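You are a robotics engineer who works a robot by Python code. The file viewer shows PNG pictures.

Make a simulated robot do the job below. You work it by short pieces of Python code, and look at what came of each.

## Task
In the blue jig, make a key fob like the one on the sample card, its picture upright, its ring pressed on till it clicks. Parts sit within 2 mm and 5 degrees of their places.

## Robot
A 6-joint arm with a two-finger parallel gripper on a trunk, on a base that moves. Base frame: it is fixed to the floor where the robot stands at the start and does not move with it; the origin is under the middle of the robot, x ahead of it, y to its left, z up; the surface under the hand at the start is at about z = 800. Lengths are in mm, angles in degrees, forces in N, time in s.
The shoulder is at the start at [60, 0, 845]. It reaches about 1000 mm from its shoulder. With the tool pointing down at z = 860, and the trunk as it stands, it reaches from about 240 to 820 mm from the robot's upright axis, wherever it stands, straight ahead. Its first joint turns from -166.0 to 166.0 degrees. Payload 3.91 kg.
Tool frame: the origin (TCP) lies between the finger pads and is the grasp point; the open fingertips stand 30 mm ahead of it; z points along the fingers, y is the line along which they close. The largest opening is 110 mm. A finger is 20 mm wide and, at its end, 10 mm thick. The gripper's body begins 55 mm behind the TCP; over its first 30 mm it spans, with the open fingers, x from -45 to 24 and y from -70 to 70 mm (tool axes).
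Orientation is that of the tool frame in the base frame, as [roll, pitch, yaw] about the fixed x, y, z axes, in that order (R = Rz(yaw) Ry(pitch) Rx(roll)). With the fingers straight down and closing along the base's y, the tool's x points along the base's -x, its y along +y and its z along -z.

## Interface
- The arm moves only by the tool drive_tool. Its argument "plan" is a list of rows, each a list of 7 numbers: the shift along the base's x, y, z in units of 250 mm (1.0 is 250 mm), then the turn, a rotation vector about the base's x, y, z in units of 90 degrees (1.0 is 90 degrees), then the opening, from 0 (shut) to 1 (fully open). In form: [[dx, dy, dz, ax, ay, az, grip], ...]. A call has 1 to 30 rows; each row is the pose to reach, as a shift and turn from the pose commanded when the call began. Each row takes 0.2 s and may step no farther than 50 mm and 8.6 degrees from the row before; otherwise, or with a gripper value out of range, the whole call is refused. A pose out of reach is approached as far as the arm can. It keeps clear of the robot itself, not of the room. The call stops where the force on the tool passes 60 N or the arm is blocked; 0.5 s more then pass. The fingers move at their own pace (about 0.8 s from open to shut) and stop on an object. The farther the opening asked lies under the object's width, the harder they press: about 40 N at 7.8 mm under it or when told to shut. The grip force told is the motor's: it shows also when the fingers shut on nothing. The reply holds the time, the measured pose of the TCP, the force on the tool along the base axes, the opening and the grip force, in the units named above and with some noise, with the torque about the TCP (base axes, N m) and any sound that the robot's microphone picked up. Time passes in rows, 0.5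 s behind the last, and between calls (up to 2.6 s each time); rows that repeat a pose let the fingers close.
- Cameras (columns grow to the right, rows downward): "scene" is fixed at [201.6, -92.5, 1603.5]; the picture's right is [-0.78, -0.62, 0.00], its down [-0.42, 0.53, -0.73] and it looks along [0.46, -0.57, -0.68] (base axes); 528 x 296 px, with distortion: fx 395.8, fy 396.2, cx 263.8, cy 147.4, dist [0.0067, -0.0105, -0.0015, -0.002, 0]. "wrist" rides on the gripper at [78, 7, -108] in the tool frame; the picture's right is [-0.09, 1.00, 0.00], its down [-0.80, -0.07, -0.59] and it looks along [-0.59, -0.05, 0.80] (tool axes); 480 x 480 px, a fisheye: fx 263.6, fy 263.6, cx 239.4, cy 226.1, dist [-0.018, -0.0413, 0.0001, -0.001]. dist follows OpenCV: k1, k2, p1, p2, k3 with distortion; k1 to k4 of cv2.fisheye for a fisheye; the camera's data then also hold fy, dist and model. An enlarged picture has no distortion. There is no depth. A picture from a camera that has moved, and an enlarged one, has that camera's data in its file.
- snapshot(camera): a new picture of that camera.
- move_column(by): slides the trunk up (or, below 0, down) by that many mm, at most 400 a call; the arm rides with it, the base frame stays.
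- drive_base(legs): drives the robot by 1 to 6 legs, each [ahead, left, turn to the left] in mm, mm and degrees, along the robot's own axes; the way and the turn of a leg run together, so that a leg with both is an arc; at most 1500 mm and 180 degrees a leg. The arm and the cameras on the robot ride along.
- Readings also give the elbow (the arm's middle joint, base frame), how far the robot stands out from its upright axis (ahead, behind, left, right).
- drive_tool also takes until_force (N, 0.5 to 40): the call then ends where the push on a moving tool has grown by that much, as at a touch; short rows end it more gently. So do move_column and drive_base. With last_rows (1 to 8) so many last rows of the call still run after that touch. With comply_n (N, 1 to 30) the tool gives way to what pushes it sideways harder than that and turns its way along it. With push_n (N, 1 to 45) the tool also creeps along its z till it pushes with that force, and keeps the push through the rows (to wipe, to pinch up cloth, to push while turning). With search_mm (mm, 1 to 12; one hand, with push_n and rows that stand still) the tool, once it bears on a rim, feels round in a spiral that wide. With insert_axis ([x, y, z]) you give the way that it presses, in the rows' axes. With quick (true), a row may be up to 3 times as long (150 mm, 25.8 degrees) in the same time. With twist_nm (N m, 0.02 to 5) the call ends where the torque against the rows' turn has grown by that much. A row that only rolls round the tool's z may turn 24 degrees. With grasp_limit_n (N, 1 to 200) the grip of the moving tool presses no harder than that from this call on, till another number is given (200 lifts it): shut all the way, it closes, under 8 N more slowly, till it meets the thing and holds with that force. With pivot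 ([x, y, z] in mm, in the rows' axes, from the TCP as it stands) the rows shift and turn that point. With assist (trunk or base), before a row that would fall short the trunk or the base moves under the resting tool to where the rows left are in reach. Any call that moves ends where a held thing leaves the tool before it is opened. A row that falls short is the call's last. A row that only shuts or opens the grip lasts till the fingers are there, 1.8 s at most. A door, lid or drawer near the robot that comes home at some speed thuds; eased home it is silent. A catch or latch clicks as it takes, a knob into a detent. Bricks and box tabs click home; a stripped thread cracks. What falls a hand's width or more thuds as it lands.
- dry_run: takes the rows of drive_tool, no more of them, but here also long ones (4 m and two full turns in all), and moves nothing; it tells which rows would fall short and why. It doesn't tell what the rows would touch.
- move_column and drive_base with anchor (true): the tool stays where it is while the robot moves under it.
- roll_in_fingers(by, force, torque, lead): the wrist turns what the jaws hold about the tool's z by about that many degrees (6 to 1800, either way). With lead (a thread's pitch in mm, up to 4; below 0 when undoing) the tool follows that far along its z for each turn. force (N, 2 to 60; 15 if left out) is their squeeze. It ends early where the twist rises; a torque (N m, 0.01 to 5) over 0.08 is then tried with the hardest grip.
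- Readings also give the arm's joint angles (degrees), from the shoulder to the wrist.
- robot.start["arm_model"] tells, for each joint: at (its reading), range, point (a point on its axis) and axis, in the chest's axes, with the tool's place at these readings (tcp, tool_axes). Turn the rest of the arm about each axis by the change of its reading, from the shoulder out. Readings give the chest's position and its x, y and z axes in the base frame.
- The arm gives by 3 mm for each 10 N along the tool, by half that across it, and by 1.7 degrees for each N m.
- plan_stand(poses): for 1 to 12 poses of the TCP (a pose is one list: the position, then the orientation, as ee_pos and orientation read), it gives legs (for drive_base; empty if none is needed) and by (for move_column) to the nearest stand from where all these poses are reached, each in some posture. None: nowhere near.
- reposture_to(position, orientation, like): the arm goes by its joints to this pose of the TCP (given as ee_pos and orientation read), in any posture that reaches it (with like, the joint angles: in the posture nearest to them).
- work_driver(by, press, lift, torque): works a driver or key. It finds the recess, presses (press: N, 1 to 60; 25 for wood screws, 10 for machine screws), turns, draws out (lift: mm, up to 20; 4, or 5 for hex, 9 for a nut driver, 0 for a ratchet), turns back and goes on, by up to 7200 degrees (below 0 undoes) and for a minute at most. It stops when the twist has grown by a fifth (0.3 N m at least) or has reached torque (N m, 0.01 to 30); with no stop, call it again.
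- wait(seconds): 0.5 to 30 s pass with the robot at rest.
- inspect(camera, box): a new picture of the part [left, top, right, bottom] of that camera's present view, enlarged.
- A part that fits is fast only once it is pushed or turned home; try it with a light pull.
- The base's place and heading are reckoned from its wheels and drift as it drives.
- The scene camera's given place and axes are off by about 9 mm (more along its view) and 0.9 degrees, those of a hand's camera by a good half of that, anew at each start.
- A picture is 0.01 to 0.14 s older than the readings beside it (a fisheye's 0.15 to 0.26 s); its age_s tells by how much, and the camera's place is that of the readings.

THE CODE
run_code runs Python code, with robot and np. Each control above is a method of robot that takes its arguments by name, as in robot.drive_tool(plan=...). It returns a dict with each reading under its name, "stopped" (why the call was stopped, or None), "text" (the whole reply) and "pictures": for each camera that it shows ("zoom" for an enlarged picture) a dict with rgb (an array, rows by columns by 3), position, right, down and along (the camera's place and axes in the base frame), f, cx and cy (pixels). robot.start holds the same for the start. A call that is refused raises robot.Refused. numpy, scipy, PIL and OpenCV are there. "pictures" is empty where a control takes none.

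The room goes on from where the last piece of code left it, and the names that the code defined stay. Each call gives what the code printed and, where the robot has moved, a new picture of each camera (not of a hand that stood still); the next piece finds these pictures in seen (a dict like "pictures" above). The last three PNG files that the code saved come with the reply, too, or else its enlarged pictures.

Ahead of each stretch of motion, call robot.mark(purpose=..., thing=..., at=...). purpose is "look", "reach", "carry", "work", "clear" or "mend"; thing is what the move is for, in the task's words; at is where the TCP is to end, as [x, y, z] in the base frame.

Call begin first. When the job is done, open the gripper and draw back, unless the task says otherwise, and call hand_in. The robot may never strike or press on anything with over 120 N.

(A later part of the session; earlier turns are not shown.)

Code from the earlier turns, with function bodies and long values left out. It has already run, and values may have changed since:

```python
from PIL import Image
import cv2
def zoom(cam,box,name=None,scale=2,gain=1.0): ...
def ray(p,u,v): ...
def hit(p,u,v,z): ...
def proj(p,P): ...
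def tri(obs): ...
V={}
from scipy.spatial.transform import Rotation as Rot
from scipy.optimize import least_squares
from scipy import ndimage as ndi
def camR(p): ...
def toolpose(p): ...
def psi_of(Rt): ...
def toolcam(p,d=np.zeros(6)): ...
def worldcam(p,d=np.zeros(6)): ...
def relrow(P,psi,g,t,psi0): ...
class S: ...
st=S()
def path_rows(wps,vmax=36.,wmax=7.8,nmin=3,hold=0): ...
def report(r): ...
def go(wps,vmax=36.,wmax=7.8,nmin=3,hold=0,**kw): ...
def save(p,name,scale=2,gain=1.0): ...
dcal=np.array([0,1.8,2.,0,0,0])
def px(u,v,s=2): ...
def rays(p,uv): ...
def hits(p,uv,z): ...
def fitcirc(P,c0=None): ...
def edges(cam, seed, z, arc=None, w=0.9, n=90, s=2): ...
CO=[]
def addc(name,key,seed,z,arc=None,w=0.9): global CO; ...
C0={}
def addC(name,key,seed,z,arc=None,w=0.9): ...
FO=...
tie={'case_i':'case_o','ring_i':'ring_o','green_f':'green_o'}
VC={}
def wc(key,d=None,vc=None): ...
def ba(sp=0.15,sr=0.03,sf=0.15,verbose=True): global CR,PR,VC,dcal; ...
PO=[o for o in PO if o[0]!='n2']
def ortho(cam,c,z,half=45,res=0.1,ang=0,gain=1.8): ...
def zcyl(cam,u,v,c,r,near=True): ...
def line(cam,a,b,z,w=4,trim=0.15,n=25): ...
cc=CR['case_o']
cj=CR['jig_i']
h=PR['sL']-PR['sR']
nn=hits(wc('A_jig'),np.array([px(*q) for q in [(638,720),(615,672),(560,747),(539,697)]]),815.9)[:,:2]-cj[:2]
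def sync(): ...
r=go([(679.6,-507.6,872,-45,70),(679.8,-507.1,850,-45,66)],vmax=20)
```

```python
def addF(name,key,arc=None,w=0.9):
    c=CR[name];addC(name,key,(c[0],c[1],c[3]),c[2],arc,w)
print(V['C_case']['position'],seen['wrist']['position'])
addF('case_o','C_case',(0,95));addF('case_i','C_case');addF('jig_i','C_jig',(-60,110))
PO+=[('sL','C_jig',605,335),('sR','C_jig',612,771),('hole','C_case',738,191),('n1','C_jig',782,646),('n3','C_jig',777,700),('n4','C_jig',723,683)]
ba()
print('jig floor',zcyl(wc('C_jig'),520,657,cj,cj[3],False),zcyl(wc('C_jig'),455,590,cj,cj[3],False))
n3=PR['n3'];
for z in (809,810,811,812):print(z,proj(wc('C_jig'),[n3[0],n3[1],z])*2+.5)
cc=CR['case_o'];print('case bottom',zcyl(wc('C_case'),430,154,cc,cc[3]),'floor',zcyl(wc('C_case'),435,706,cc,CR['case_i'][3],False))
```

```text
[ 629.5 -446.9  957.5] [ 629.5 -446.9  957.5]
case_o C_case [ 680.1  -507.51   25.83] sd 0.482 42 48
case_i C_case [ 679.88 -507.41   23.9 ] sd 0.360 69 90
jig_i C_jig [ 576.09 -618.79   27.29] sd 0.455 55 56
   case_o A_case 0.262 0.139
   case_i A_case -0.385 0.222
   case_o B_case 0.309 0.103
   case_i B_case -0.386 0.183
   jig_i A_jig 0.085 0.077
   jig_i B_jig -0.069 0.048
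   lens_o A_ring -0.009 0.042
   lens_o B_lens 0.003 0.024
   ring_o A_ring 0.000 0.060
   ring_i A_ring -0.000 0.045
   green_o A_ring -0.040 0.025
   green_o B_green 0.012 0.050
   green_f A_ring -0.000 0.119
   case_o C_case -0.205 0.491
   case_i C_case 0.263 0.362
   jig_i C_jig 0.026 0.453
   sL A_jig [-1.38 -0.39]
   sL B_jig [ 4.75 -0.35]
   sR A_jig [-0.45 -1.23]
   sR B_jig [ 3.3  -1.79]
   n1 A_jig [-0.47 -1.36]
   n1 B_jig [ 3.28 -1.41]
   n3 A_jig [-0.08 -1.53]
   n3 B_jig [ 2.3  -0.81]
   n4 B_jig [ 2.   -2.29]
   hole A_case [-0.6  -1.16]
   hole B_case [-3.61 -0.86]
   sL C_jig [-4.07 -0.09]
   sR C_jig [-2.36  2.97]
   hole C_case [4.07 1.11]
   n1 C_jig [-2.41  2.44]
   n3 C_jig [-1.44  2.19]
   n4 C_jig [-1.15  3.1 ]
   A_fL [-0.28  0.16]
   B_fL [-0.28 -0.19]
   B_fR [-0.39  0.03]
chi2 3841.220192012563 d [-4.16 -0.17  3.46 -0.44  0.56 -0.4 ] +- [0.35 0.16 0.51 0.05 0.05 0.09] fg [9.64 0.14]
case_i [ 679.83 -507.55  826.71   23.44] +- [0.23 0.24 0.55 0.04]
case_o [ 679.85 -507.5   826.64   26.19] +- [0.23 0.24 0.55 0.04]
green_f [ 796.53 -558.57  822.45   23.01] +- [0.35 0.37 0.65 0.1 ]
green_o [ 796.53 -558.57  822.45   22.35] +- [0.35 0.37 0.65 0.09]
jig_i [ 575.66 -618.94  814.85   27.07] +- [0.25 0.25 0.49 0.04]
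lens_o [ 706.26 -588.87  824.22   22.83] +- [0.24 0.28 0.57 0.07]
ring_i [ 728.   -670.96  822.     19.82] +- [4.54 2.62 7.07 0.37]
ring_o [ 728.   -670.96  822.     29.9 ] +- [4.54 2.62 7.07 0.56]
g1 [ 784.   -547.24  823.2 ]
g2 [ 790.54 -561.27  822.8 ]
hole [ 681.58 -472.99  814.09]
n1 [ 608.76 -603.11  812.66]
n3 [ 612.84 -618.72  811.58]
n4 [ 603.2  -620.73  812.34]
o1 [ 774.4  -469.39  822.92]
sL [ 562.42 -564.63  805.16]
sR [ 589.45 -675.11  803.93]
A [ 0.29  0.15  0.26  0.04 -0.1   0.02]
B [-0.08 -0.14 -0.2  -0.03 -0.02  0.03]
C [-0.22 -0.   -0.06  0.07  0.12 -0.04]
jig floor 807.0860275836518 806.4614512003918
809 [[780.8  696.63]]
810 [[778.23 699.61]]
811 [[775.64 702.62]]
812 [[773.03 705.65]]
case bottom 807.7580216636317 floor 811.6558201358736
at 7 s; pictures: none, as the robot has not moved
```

```python
dcal=np.array([-2.6,-.32,2.76,-.48,.2,-.5]);VC={}
addC('case_o','C_case',[(98,520),(430,809),(764,520),(430,228)],827.46,(0,95))
addC('case_i','C_case',[(143,520),(430,778),(719,520),(430,274)],827.46)
addC('jig_i','C_jig',[(416,545),(510,482),(640,716),(690,560)],815.89,(-60,110))
ba(sp=0.6,sr=0.2)
```

```text
case_o C_case [ 678.45 -506.05   25.77] sd 0.026 48 48
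case_i C_case [ 678.43 -506.08   22.33] sd 0.032 90 90
jig_i C_jig [ 577.77 -614.27   26.21] sd 0.039 56 56
   case_o A_case -0.008 0.041
   case_i A_case -0.027 0.035
   case_o B_case 0.007 0.023
   case_i B_case 0.011 0.029
   jig_i A_jig 0.009 0.050
   jig_i B_jig 0.008 0.034
   lens_o A_ring -0.030 0.032
   lens_o B_lens 0.009 0.027
   ring_o A_ring -0.000 0.035
   ring_i A_ring -0.000 0.042
   green_o A_ring -0.048 0.027
   green_o B_green 0.015 0.034
   green_f A_ring -0.000 0.077
   case_o C_case -0.003 0.023
   case_i C_case -0.003 0.028
   jig_i C_jig -0.009 0.045
   n4 B_jig [-1.27 -0.54]
   n4 C_jig [1.28 0.45]
   A_fR [0.28 0.01]
   B_fR [-0.34 -0.03]
chi2 78.03455597584853 d [-2.08  0.58  2.15 -0.28  0.15 -0.27] +- [0.45 0.39 0.6  0.11 0.13 0.12] fg [9.79 0.78]
case_i [ 680.44 -507.91  824.44   23.36] +- [0.52 0.46 0.88 0.07]
case_o [ 680.45 -507.91  824.44   26.95] +- [0.52 0.46 0.88 0.09]
green_f [ 797.72 -559.58  821.75   23.31] +- [0.81 0.67 0.98 0.12]
green_o [ 797.72 -559.58  821.75   22.51] +- [0.81 0.67 0.98 0.11]
jig_i [ 575.   -620.27  813.23   27.42] +- [0.53 0.62 0.89 0.08]
lens_o [ 706.74 -590.01  823.57   22.95] +- [0.59 0.58 0.91 0.09]
ring_i [ 728.13 -672.59  822.     19.99] +- [4.61 2.71 7.07 0.38]
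ring_o [ 728.13 -672.59  822.     30.15] +- [4.61 2.71 7.07 0.57]
g1 [ 785.03 -548.13  822.6 ]
g2 [ 791.57 -562.28  822.32]
hole [ 682.7  -472.89  812.46]
n1 [ 608.11 -603.66  813.7 ]
n3 [ 612.17 -619.31  812.79]
n4 [ 602.46 -621.29  813.57]
o1 [ 775.21 -469.68  822.3 ]
sL [ 561.61 -564.86  805.79]
sR [ 588.51 -675.69  805.68]
A [-0.63  0.19  0.06  0.06  0.11  0.07]
B [ 0.54 -0.58 -2.04 -0.04 -0.04 -0.03]
C [ 0.09  0.4   2.05  0.   -0.02  0.04]
at 7 s; pictures: none, as the robot has not moved
```

```python
old=V['C_case']
V['C_case']=zoom('wrist',[180,130,305,255],'a.png',2,2.0)
V['C_jig']=zoom('wrist',[5,125,125,275],'b.png',2,1.8)
print(old['position'],old['age_s'],V['C_case']['position'],V['C_case']['age_s'])
addC('case_o','C_case',[(98,520),(430,809),(764,520),(430,228)],827.46,(0,95))
print(robot.snapshot(camera='wrist')['text'])
```

```text
[ 629.5 -446.9  957.5] 0.214 [ 629.5 -446.9  957.5] 0.214
case_o C_case [ 678.48 -506.     25.91] sd 0.019 48 48
taken
at 7 s; pictures: a.png, b.png
```

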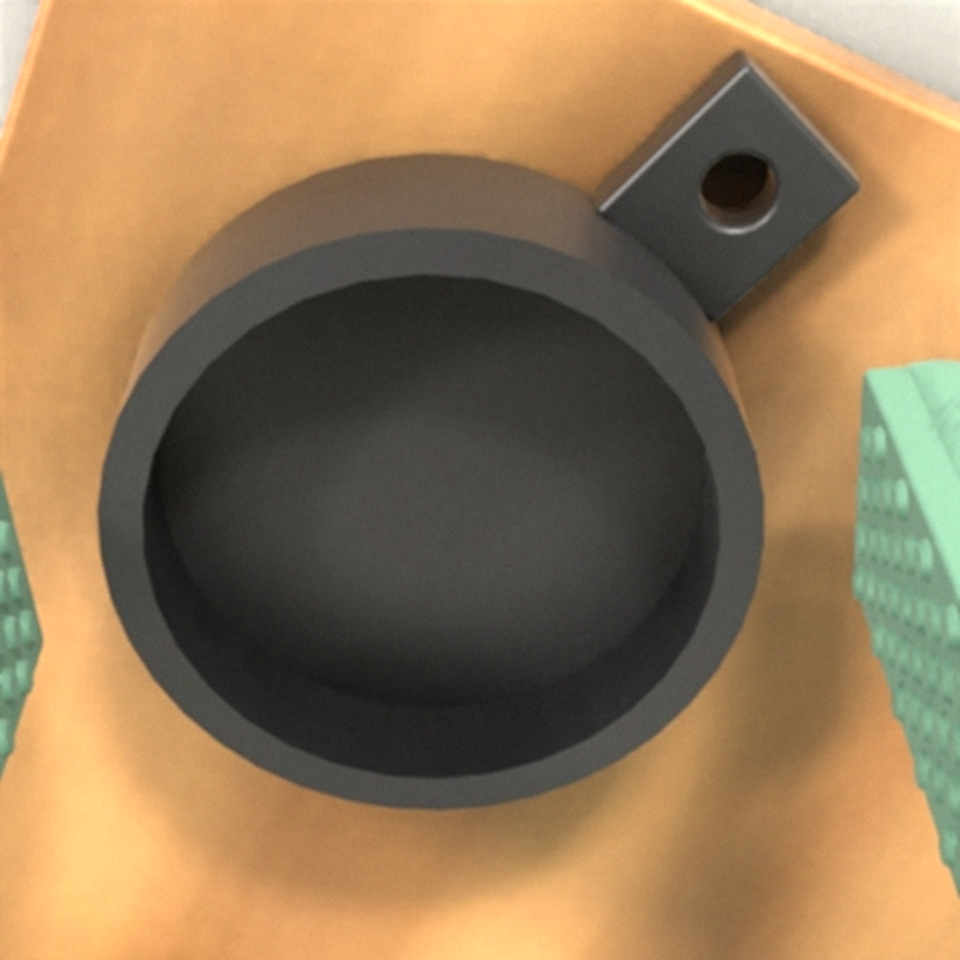

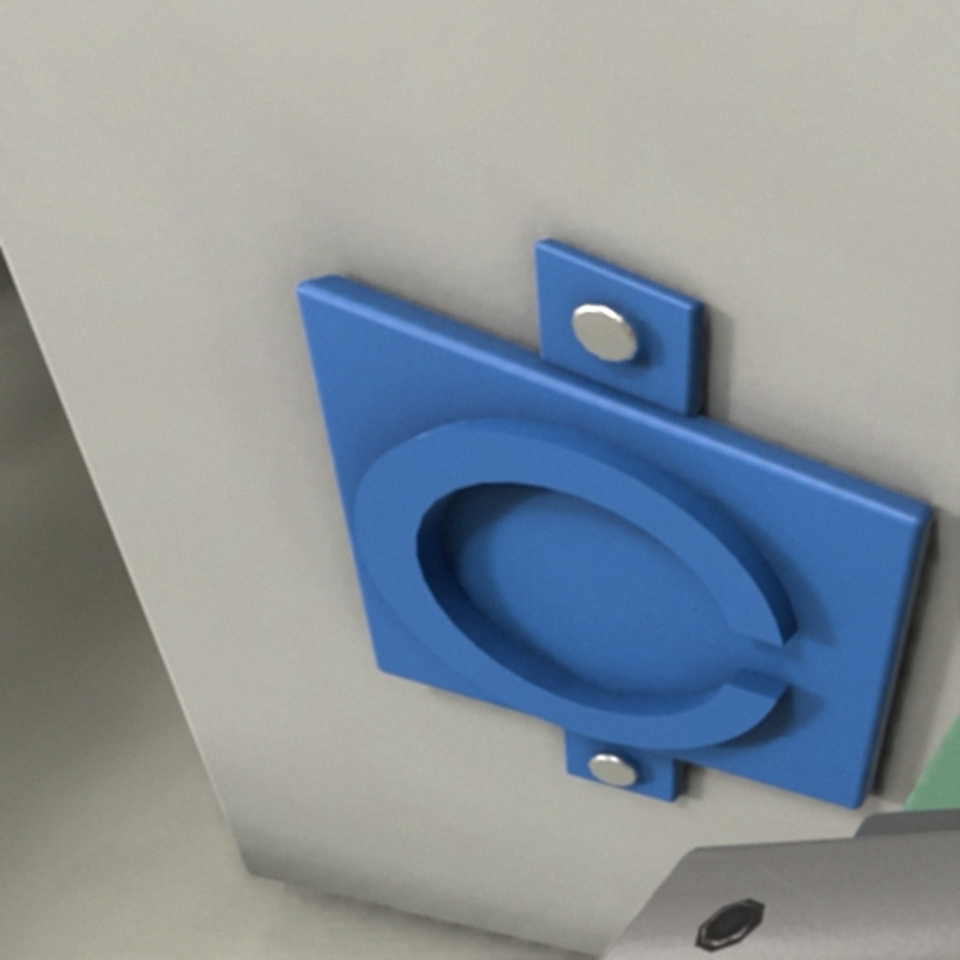

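```python
r=robot.wait(seconds=0.5);report(r)
V['C_case']=zoom('wrist',[180,130,305,255],'a.png',2,2.0)
V['C_jig']=zoom('wrist',[5,125,125,275],'b.png',2,1.8)
print(V['C_case']['position'],V['C_case']['age_s'],V['B_case']['age_s'],V['A_case']['age_s'])
```

```text
t 7.1 stop None | cmd [ 679.8 -507.1  850. ] -45.0 | cam-derived [ 679.68 -507.06  849.62] [-45.07   0.06   0.02] | ee [678.6, -507.0, 850.2] [-180.0, -0.1, 135.0]
   F [0.1, 0.8, 0.5] T [0.0, -0.01, 0.0] w 67.8 gf 0.1 J [3.4, 36.5, 0.0, 72.5, 0.0, 71.0, 41.6] chest [83.0, -411.6, 844.8]
   extra {'mean force': [0.02, 0.22, 0.01]}
[ 629.6 -447.   957.7] 0.224 0.214 0.235
at 7 s; pictures: scene, wrist, a.png, b.png
```

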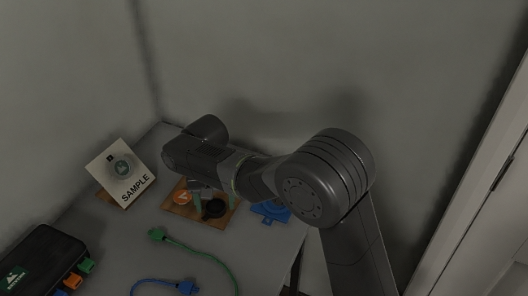

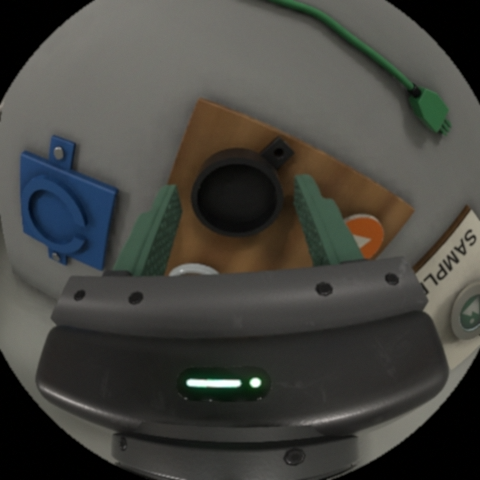

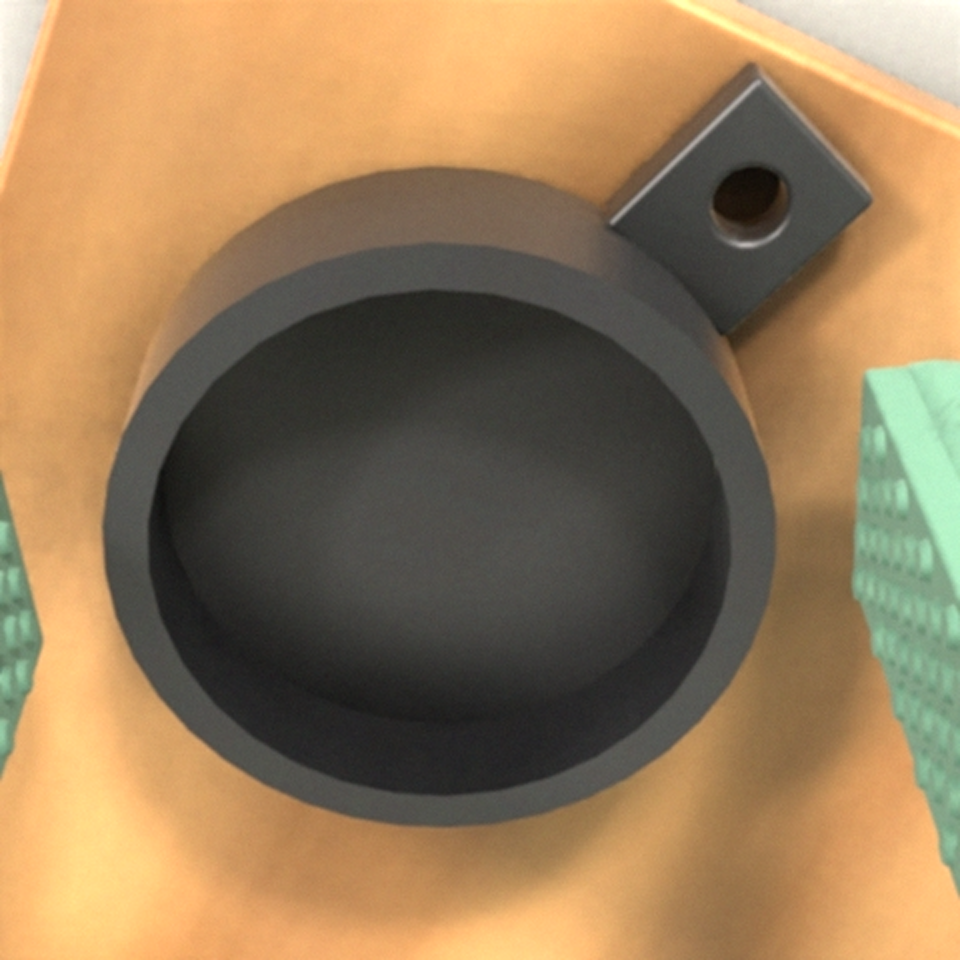

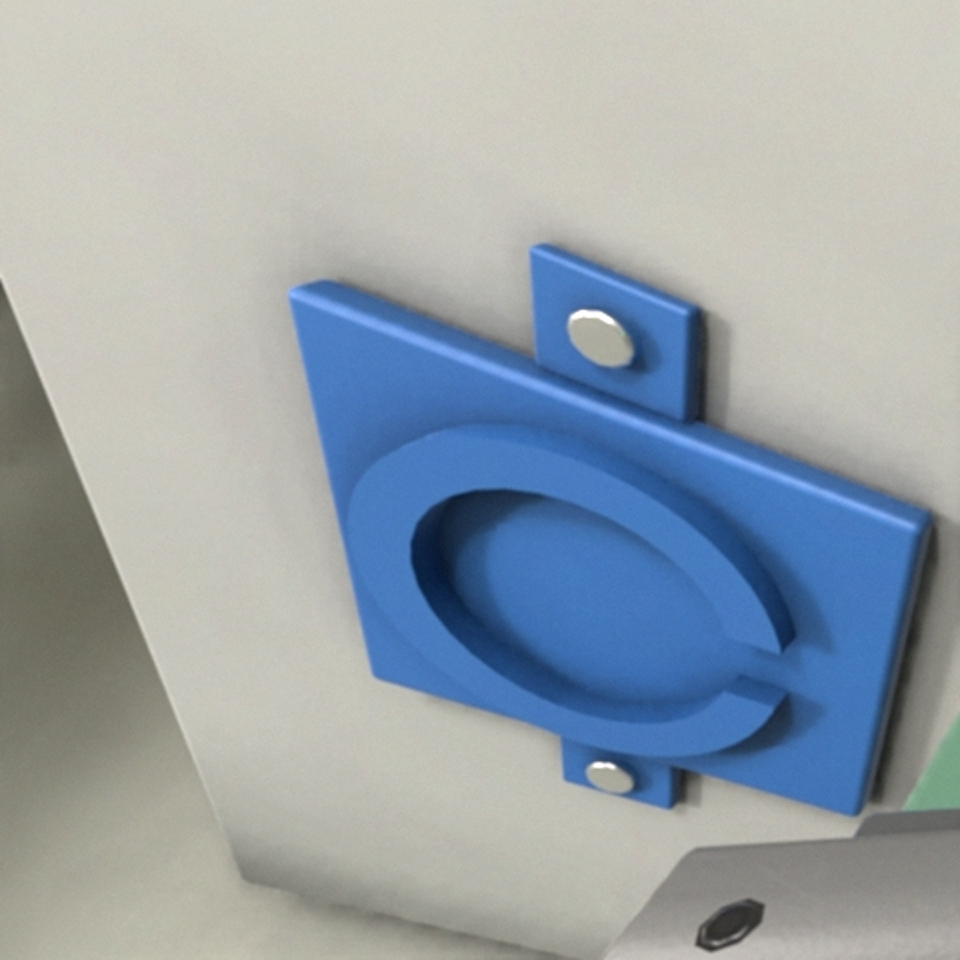

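```python
import inspect as _i
PRI={'A':(1.5,.2),'B':(2.5,.5)}
def ba(sf=0.15,verbose=True,sp=0.12,sr=0.03):
    global dcal,VC,CR,PR
    cn=sorted({o[0] for o in CO});pn=sorted({o[0] for o in PO});vn=sorted({o[1].split('_')[0] for o in CO+PO})
    P0={n:tri([(wc(k),*px(u,v)) for m,k,u,v in PO if m==n])[0] for n in pn}
    x0=np.r_[dcal,[10,.5],np.concatenate([C0[n] for n in cn]),np.concatenate([P0[n] for n in pn]),np.zeros(6*len(vn))]
    def un(x):
        i=8;C={n:x[i+4*j:i+4*j+4] for j,n in enumerate(cn)};i+=4*len(cn)
        P={n:x[i+3*j:i+3*j+3] for j,n in enumerate(pn)};i+=3*len(pn)
        W={n:x[i+6*j:i+6*j+6] for j,n in enumerate(vn)};return x[:6],x[6:8],C,P,W
    def f(x,show=False):
        d,fg,C,P,W=un(x);R=[d/[3,3,3,.4,.4,.4],[(fg[0]-10)/.3,(fg[1]-.5)/.3]]
        cams={}
        def cam(k):
            if k not in cams: cams[k]=wc(k,d,W[k.split('_')[0]])
            return cams[k]
        for n,k,uv in CO:
            c=C[n];q=cam(k);H=hits(q,uv,c[2]);e=np.hypot(H[:,0]-c[0],H[:,1]-c[1])-c[3]
            dist=np.linalg.norm(c[:3]-q['position']);R.append(e/(dist*2.5e-4*np.sqrt(len(e)/6)))
            if show and np.sqrt((e**2).mean())>.06:print('  ',n,k,'%.3f %.3f'%(e.mean(),e.std()))
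        for n,k,u,v in PO:
            q=cam(k);e=(proj(q,P[n])[0]-px(u,v));R.append(e/0.7)
            if show and np.abs(e).max()>1:print('  ',n,k,e)
        for k,u,v,sx,sy,w in FO:
            e=hit(toolcam(V[k],d),*px(u,v),30)[:2]-[sx*fg[0],sy*(w/2+fg[1])];R.append(e/[sf*2,sf])
            if show and np.abs(e).max()>.35:print('  ',k,e)
        for n in cn:
            R.append([(C[n][2]-C0[n][2])/10])
            if n in tie: R.append((C[n][:3]-C[tie[n]][:3])/.02)
        for n in vn:
            a,b=PRI.get(n,(sp,sr));R.append(W[n]/[a,a,a,b,b,b])
        return np.concatenate(R)
    s=least_squares(f,x0);d,fg,C,P,W=un(s.x)
    sd=np.sqrt(np.diag(np.linalg.inv(s.jac.T@s.jac)));ds,_,Cs,_,_=un(sd)
    f(s.x,True)
    print('chi2',2*s.cost,'d',d,'+-',ds,'fg',fg)
    for n in cn:print(n,C[n],'+-',Cs[n])
    if verbose:
        for n in pn:print(n,P[n])
    for n in vn:print(n,W[n])
    dcal=d.copy();VC=W;CR=C;PR=P
VC.pop('C')
addC('case_o','C_case',[(103,535),(440,827),(776,535),(440,242)],826,(0,95))
addC('case_i','C_case',[(148,535),(440,795),(731,535),(440,289)],826)
addC('jig_i','C_jig',[(411,552),(505,489),(635,723),(690,570)],814.5,(-60,110))
PO=[o for o in PO if o[1][0]!='C']+[('sL','C_jig',601,340),('sR','C_jig',610,778),('hole','C_case',750,205),('n1','C_jig',781,654),('n3','C_jig',776,708),('n4','C_jig',722,690)]
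FO+=[('C_case',866,368,1,1,67.8),('C_case',44,640,-1,-1,67.8)]
ba()
cc=CR['case_o'];print('case bottom',zcyl(wc('C_case'),440,166,cc,cc[3]),'floor',zcyl(wc('C_case'),440,722,cc,CR['case_i'][3],False))
n3=hit(wc('C_jig'),*px(776,708),CR['jig_i'][2])
for dz in (4,5,6):print(dz,proj(wc('C_jig'),n3-[0,0,dz])*2+.5)
```

```text
case_o C_case [ 680.71 -507.63   26.68] sd 0.024 48 48
case_i C_case [ 680.7  -507.63   23.13] sd 0.028 90 90
jig_i C_jig [ 576.02 -619.34   27.24] sd 0.042 56 56
   green_o A_ring -0.055 0.028
   green_f A_ring 0.000 0.069
   n3 B_jig [-0.49  1.01]
   B_fR [-0.43 -0.04]
chi2 50.614449165944535 d [-2.17  0.48  2.27 -0.3   0.14 -0.27] +- [0.37 0.27 0.55 0.07 0.08 0.11] fg [9.77 0.73]
case_i [ 681.19 -508.26  824.77   23.33] +- [0.35 0.4  0.85 0.12]
case_o [ 681.19 -508.26  824.77   26.92] +- [0.35 0.4  0.85 0.14]
green_f [ 798.25 -559.95  822.18   23.31] +- [0.92 0.68 0.94 0.16]
green_o [ 798.25 -559.95  822.18   22.47] +- [0.92 0.68 0.94 0.15]
jig_i [ 575.79 -620.4   813.55   27.4 ] +- [0.45 0.9  0.88 0.14]
lens_o [ 707.38 -590.28  823.98   22.91] +- [0.48 0.76 0.88 0.13]
ring_i [ 728.95 -672.93  822.     20.  ] +- [4.58 2.81 7.07 0.38]
ring_o [ 728.95 -672.93  822.     30.15] +- [4.58 2.81 7.07 0.57]
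g1 [ 785.57 -548.51  823.04]
g2 [ 792.09 -562.64  822.78]
hole [ 683.49 -473.28  812.82]
n1 [ 608.92 -603.87  813.96]
n3 [ 612.97 -619.51  813.07]
n4 [ 603.26 -621.51  813.69]
o1 [ 775.76 -470.17  822.78]
sL [ 562.45 -565.03  806.05]
sR [ 589.27 -675.83  805.89]
A [ 0.04  0.14 -0.03  0.01  0.09  0.02]
B [ 1.26 -0.83 -1.87 -0.09 -0.05 -0.09]
C [-0.    0.    0.01  0.   -0.   -0.  ]
case bottom 808.6852265389208 floor 813.7820229073347
4 [[786.12 695.95]]
5 [[788.59 693.  ]]
6 [[791.04 690.07]]
at 7 s; pictures: none, as the robot has not moved
```

```python
sync()
tgt=np.array([681.2,-508.3,847.0])
d_=list((tgt-st.P)/250)
r=robot.drive_tool(plan=[d_+[0,0,0,62/110],d_+[0,0,0,0]],grasp_limit_n=20)
st.P=tgt;st.g=0;report(r)
V['D_case']=zoom('wrist',[175,130,300,255],'a.png',2,2.0)
```

```text
t 8.2 stop None | cmd [ 681.2 -508.3  847. ] -45.07 | cam-derived [ 682.34 -508.5   848.01] [-44.92   0.22  -0.04] | ee [683.6, -509.3, 847.4] [-179.9, -0.2, 135.0]
   F [0.7, -0.3, 1.2] T [0.0, -0.03, 0.01] w 52.9 gf 18.4 J [3.5, 37.1, 0.0, 72.0, 0.1, 71.1, 41.4] chest [83.0, -411.6, 844.8]
   extra {"joints allow a turn about the tool's z of": [130.0, -210.0]}
at 8 s; pictures: scene, wrist, a.png
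```

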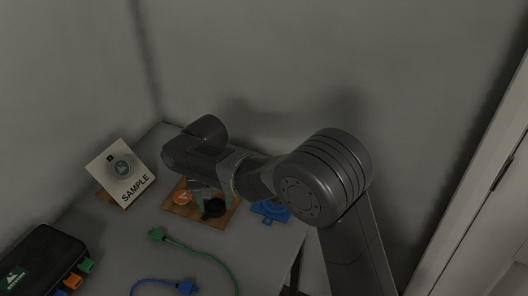

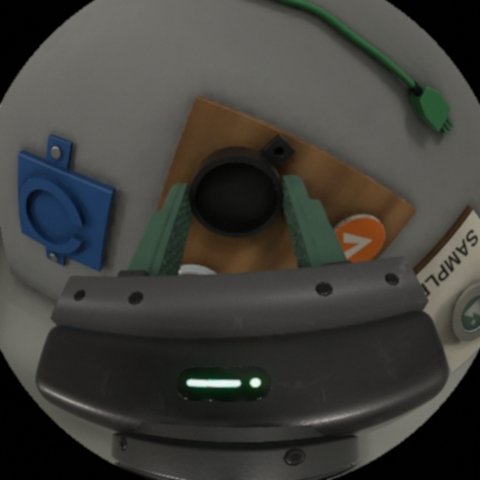

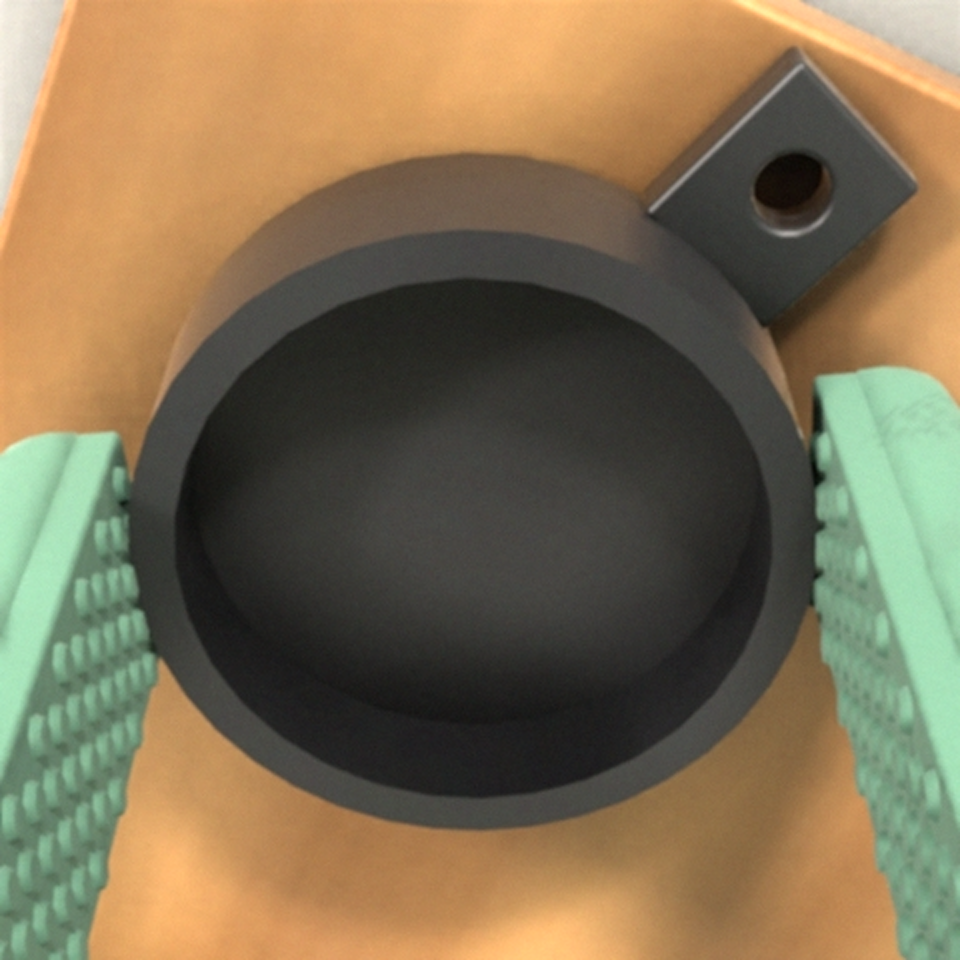

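```python
robot.mark(purpose='carry',thing='key fob case into the blue jig',at=[575.3,-621.3,848])
st.psi=-45.0
r=go([(679,-511,876,-49,0),(630,-565,888,-84,0),(578,-618,874,-114,0),(575.3,-621.3,857.5,-117.5,0)],vmax=30)
r=robot.wait(seconds=0.5);report(r)
V['E_jig']=zoom('wrist',[150,100,330,280],'a.png',2,2.0)
V['E_case']=zoom('wrist',[175,130,300,255],'b.png',2,2.0)
V['E_full']=robot.snapshot(camera='wrist')['pictures']['wrist']
```

```text
t 11.9 stop None | cmd [ 575.3 -621.3  857.5] -117.5 | cam-derived [ 576.81 -621.49  858.46] [-117.43    0.04   -0.17] | ee [576.2, -621.0, 856.7] [-179.7, -0.1, 62.5]
   F [-0.1, 0.0, -0.6] T [0.01, -0.02, -0.01] w 52.9 gf 17.9 J [18.2, 28.7, 0.0, 83.7, 0.1, 67.8, 99.2] chest [82.7, -411.9, 844.8]
   extra {"joints allow a turn about the tool's z of": [70.0, -270.0]}
t 12.4 stop None | cmd [ 575.3 -621.3  857.5] -117.5 | cam-derived [ 576.7  -621.4   858.74] [-117.38    0.06   -0.16] | ee [576.2, -621.0, 857.0] [-179.8, -0.1, 62.6]
   F [0.3, 0.2, -0.4] T [-0.02, 0.03, -0.01] w 52.9 gf 17.9 J [18.2, 28.7, 0.0, 83.6, 0.1, 67.9, 99.1] chest [82.6, -411.9, 844.8]
   extra {'mean force': [0.07, 0.04, 0.13]}
at 12 s; pictures: scene, wrist, a.png, b.png
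```

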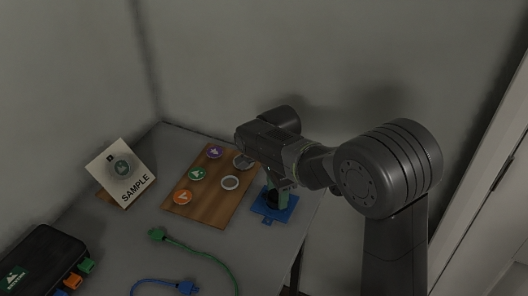

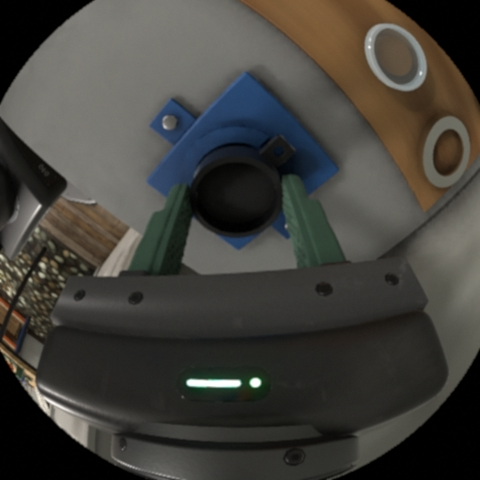

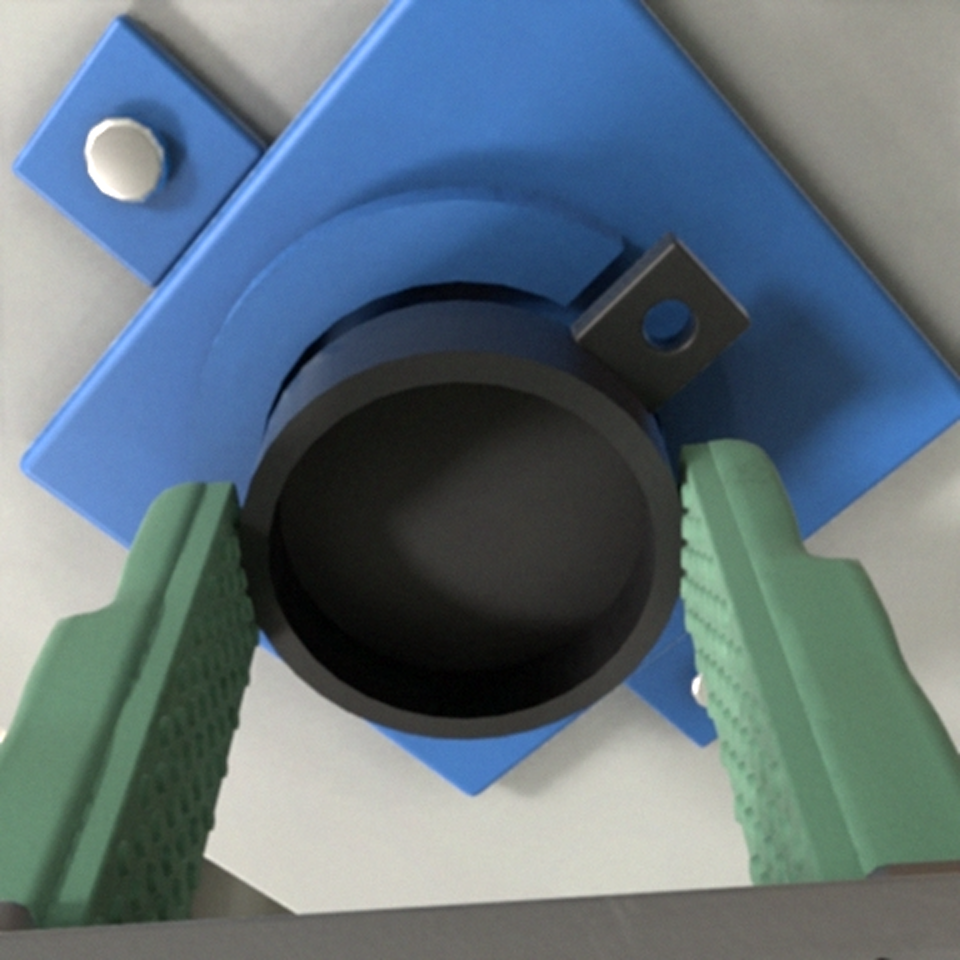

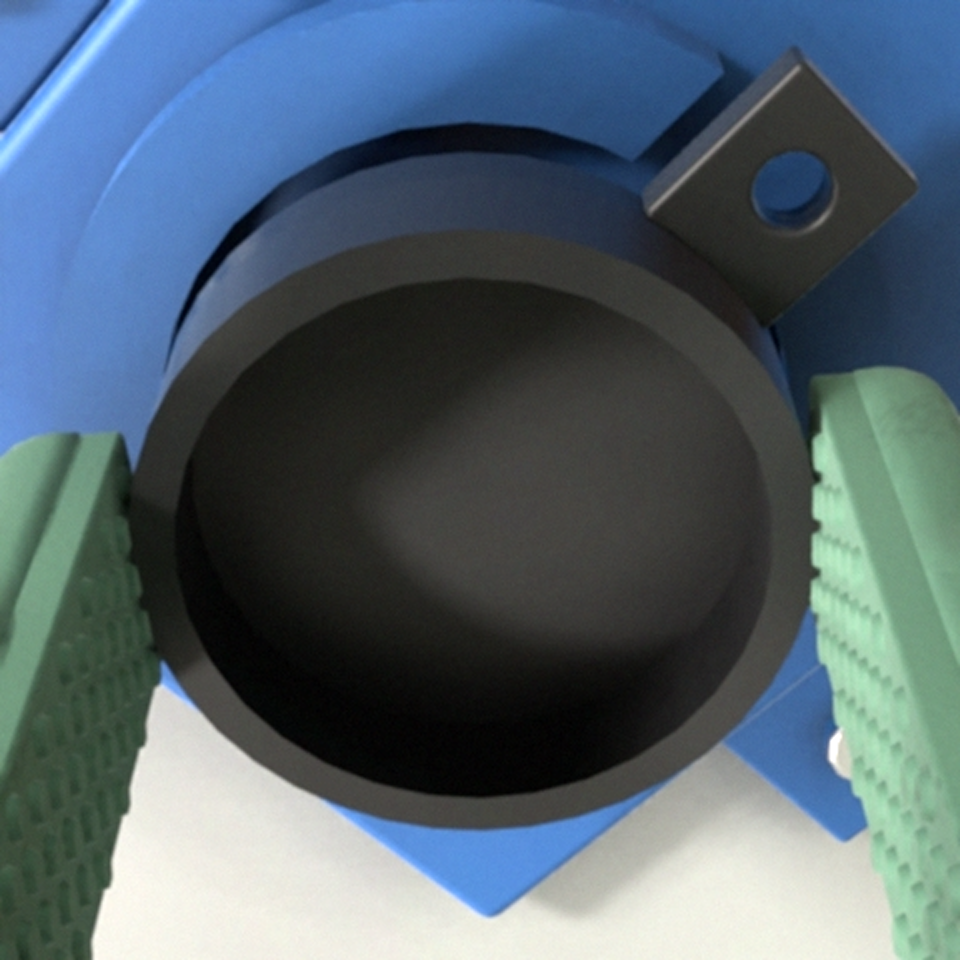

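```python
V['E_lens']=zoom('wrist',[355,18,435,98],'a.png',2,1.5)
V['E_ring']=zoom('wrist',[415,108,478,195],'b.png',2,1.6)
V['E_scr']=zoom('wrist',[140,65,290,190],'c.png',2,1.6)
```

```text
at 12 s; pictures: a.png, b.png, c.png
```

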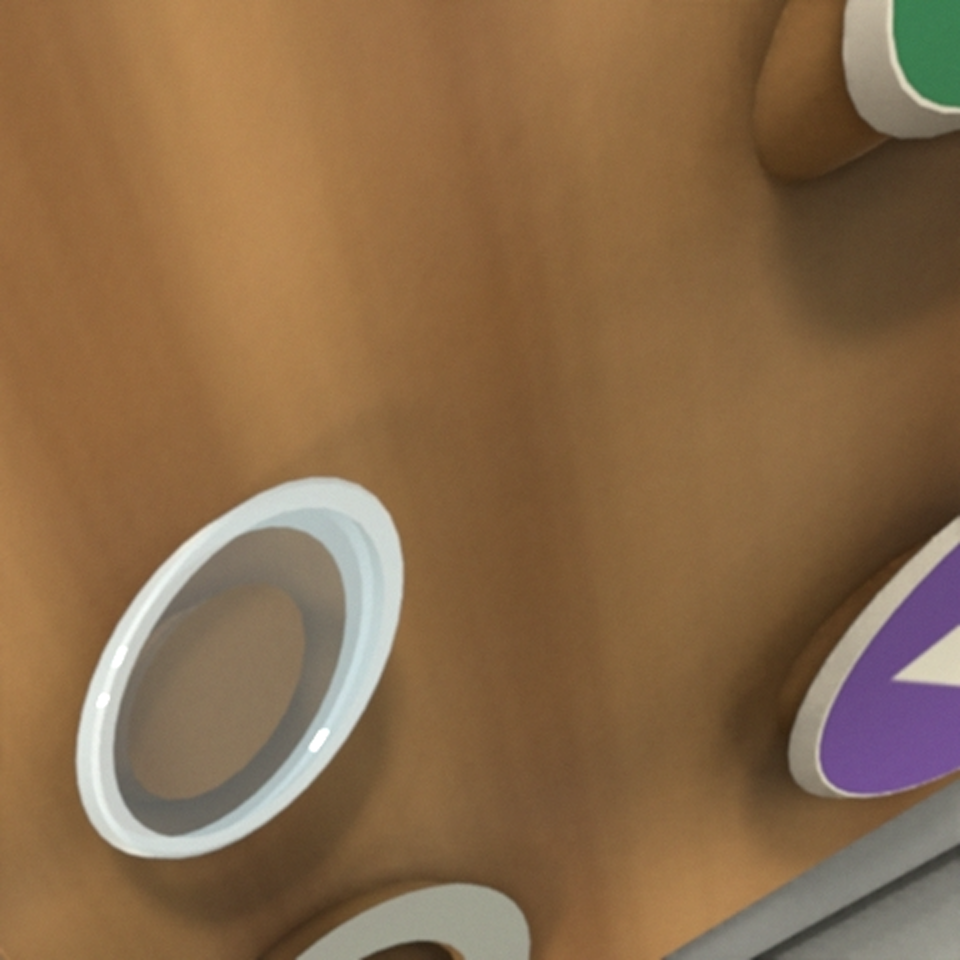

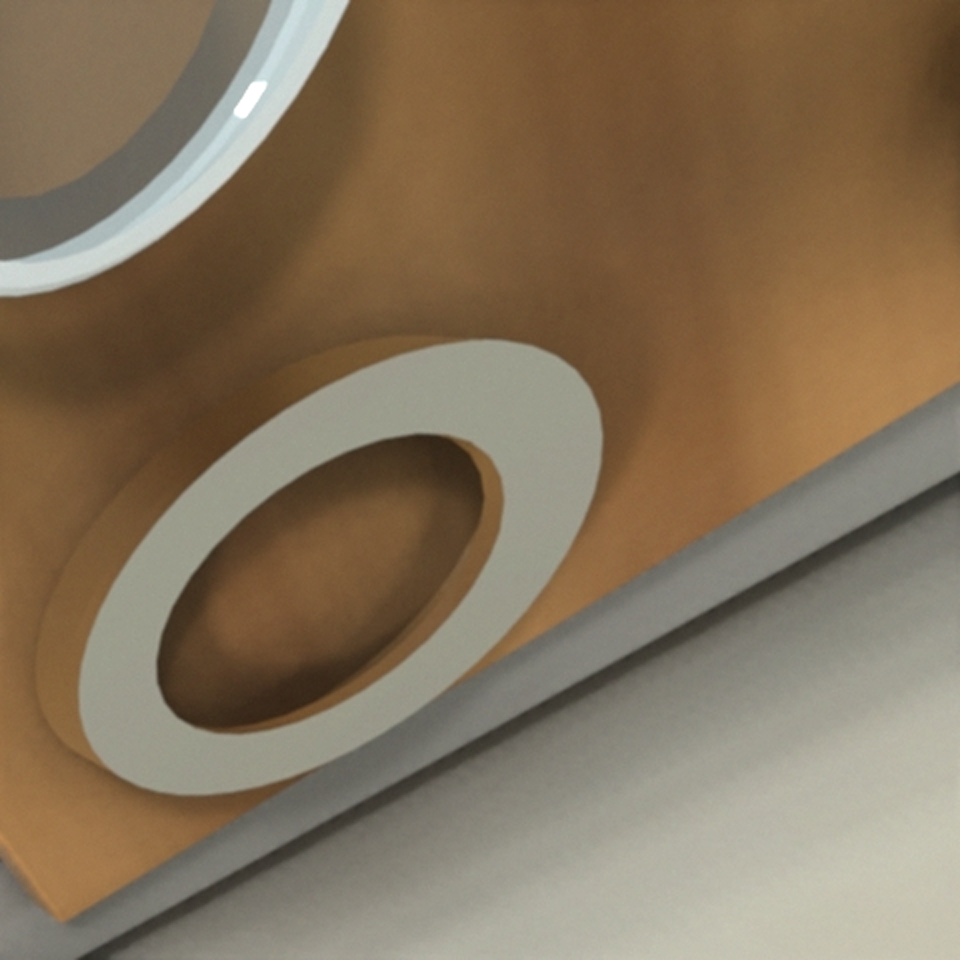

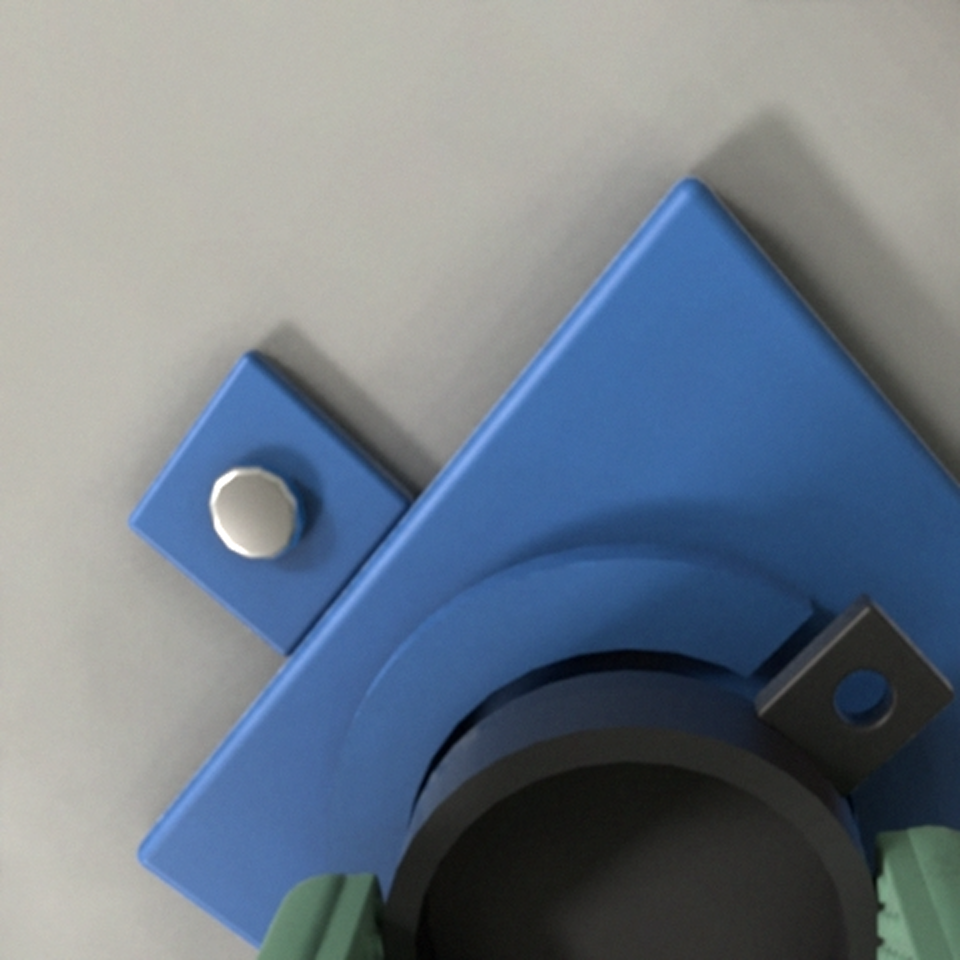

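```python
addC('jig_i','E_case',[(634,161),(470,122),(300,170),(195,280)],813.55,(198,40),w=0.6)
addC('lens_o','E_lens',[(403,565),(350,745),(170,858),(370,494)],824,(0,85))
addC('ring_o','E_ring',[(79,690),(490,339),(603,440),(200,795)],820)
addC('ring_i','E_ring',[(156,665),(425,433),(503,505),(235,734)],820)
PO+=[('sL','E_scr',253.5,512),('n1','E_case',724,70),('n2','E_case',634,161),('n2','A_jig',615,672),('tree','E_lens',891,680),('tree','A_ring',410,693)]
FO+=[('D_case',120,432,1,-1,52.9),('D_case',814,376,1,1,52.9)]
ba()
def held(key,seed,z,rad,arc=None,w=0.9):
    cam=wc(key)
    uv,c,sd,k,n=edges(cam,seed,z,arc,w)
    s=rad/c[2];z2=cam['position'][2]+(z-cam['position'][2])*s
    c2,_=fitcirc(hits(cam,uv,z2))
    print(key,'centre',c2[:2],'z %.2f'%z2,'sd %.3f'%sd,k,n);return np.array([c2[0],c2[1],z2]),uv
hc,uvi=held('E_case',[(175,535),(475,797),(771,535),(475,277)],835.5,CR['case_i'][3])
hc2,uvo=held('E_case',[(130,535),(475,829),(815,535),(475,230)],835.5,CR['case_o'][3],(0,60))
hh=hit(wc('E_case'),*px(792,193),hc[2]-12);h=hh[:2]-hc[:2];print('tab ang',np.degrees(np.arctan2(h[1],h[0])),np.linalg.norm(h))
print(line(wc('E_case'),(806,60),(917,183),hc[2]-12.3)[2:],line(wc('E_case'),(772,323),(917,192),hc[2]-12.3)[2:])
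print('jig edge',line(wc('E_jig'),(640,0),(958,380),808.3)[2:],line(wc('E_jig'),(24,458),(392,0),808.3)[2:])
h=PR['sL']-PR['sR'];print('screws',np.degrees(np.arctan2(h[1],h[0]))-90)
print('needed',CR['jig_i'][:2]-hc[:2])
```

```text
jig_i E_case [ 576.24 -621.88   27.65] sd 0.037 21 21
lens_o E_lens [ 708.92 -591.26   23.14] sd 0.053 43 43
ring_o E_ring [ 732.06 -674.28   30.28] sd 0.037 90 90
ring_i E_ring [ 732.09 -674.28   20.14] sd 0.037 90 90
   jig_i A_jig -0.025 0.062
   ring_i A_ring -0.036 0.052
   green_o A_ring -0.070 0.044
   green_f A_ring -0.000 0.066
   A_fL [-0.38  0.11]
   A_fR [ 0.36 -0.12]
   B_fL [-0.35 -0.01]
chi2 119.9101158506152 d [-2.34  0.74  2.68 -0.13  0.11 -0.38] +- [0.24 0.16 0.32 0.04 0.05 0.08] fg [9.75 0.69]
case_i [ 681.73 -508.75  823.98   23.47] +- [0.22 0.24 0.54 0.05]
case_o [ 681.73 -508.76  823.99   27.07] +- [0.22 0.24 0.54 0.06]
green_f [ 799.68 -560.32  821.49   23.49] +- [0.46 0.47 0.63 0.11]
green_o [ 799.68 -560.31  821.49   22.6 ] +- [0.46 0.47 0.63 0.1 ]
jig_i [ 576.05 -622.    813.     27.61] +- [0.18 0.3  0.53 0.07]
lens_o [ 708.31 -591.13  823.51   23.06] +- [0.2  0.39 0.55 0.07]
ring_i [ 733.85 -676.23  816.39   20.45] +- [0.31 0.6  0.61 0.06]
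ring_o [ 733.84 -676.23  816.39   30.75] +- [0.31 0.6  0.61 0.08]
g1 [ 786.8  -548.84  822.44]
g2 [ 793.41 -563.03  822.2 ]
hole [ 683.88 -473.58  812.01]
n1 [ 609.53 -605.51  813.12]
n2 [ 600.12 -607.92  813.63]
n3 [ 613.47 -620.95  812.51]
n4 [ 603.71 -623.    813.15]
o1 [ 776.58 -470.08  822.06]
sL [ 562.47 -566.11  805.59]
sR [ 589.81 -677.71  805.48]
tree [ 804.03 -649.12  821.9 ]
A [-0.78 -0.19  1.97  0.    0.12  0.12]
B [ 1.29 -0.66 -1.17 -0.12 -0.14 -0.01]
C [ 0.1  -0.03  0.23 -0.   -0.01  0.05]
E [-0.1   0.03 -0.24  0.01  0.01 -0.03]
E_case centre [ 576.27 -621.68] z 835.66 sd 0.041 89 90
E_case centre [ 576.17 -621.76] z 835.57 sd 0.035 30 31
tab ang 14.101852898765706 35.09353919274282
(np.float64(-76.09463884700371), np.float64(0.006762253621986836)) (np.float64(15.04446618780795), np.float64(0.11992247644278639))
jig edge (np.float64(-76.00385494250818), np.float64(0.0786773999134709)) (np.float64(13.195500259506206), np.float64(0.2636898327914207))
screws 13.766221448488523
needed [-0.22 -0.33]
at 12 s; pictures: none, as the robot has not moved
```

```python
sync()
E_t=st.meas.copy()
tg=E_t+[-0.2,-0.3,0]
r=go([(tg[0],tg[1],E_t[2]-4,st.psi-0.1,0),(tg[0],tg[1],E_t[2]-12.3,st.psi-0.1,0)],vmax=2.6,until_force=4)
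print('moved',st.meas-E_t)
V['F_case']=zoom('wrist',[160,110,320,270],'a.png',2,2.0)
```

```text
t 14.7 stop stopped in row 7: the force on the tool changed by as much as was asked; the commanded pose now lies on the row's line, as far along as the tool got | cmd [ 576.5  -621.7   846.44] -117.48 | cam-derived [ 575.4  -621.27  847.52] [-117.41    0.     -0.17] | ee [575.1, -622.2, 847.6] [-179.8, -0.1, 62.6]
   F [-0.9, -0.2, -0.3] T [-0.01, -0.01, 0.02] w 52.9 gf 18.1 J [18.3, 29.4, 0.0, 84.5, 0.1, 66.3, 99.0] chest [82.6, -411.9, 844.8]
   extra {"joints allow a turn about the tool's z of": [70.0, -270.0], 'stopped in row 7': "the force on the tool changed by as much as was asked; the commanded pose now lies on the row's line, as far along as the tool got"}
time_s: 14.7
ee_pos: [575.1, -622.2, 847.6]
orientation: [-179.8, -0.1, 62.6]
ft_force: [-0.9, -0.2, -0.3]
wrist_torque: [-0.01, -0.01, 0.02]
width: 52.9
gripper_force: 18.1
joint angles: [18.3, 29.4, 0.0, 84.5, 0.1, 66.3, 99.0]
elbow: [301.6, -462.4, 1242.6]
joints allow a turn about the tool's z of: [70.0, -270.0]
trunk travel left (down, up): [-260.0, 280.0]
robot x, y, heading: [85.0, -414.4, -0.2]
stands out: [564.0, 280.0, 280.0, 280.0]
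chest position: [82.6, -411.9, 844.8]
chest axes: [[1.0, -0.001, -0.0009], [0.001, 1.0, 0.0006], [0.0009, -0.0006, 1.0]]
stopped in row 7: the force on the tool changed by as much as was asked; the commanded pose now lies on the row's line, as far along as the tool got
moved [ -1.31   0.14 -11.22]
at 15 s; pictures: scene, wrist, a.png
```

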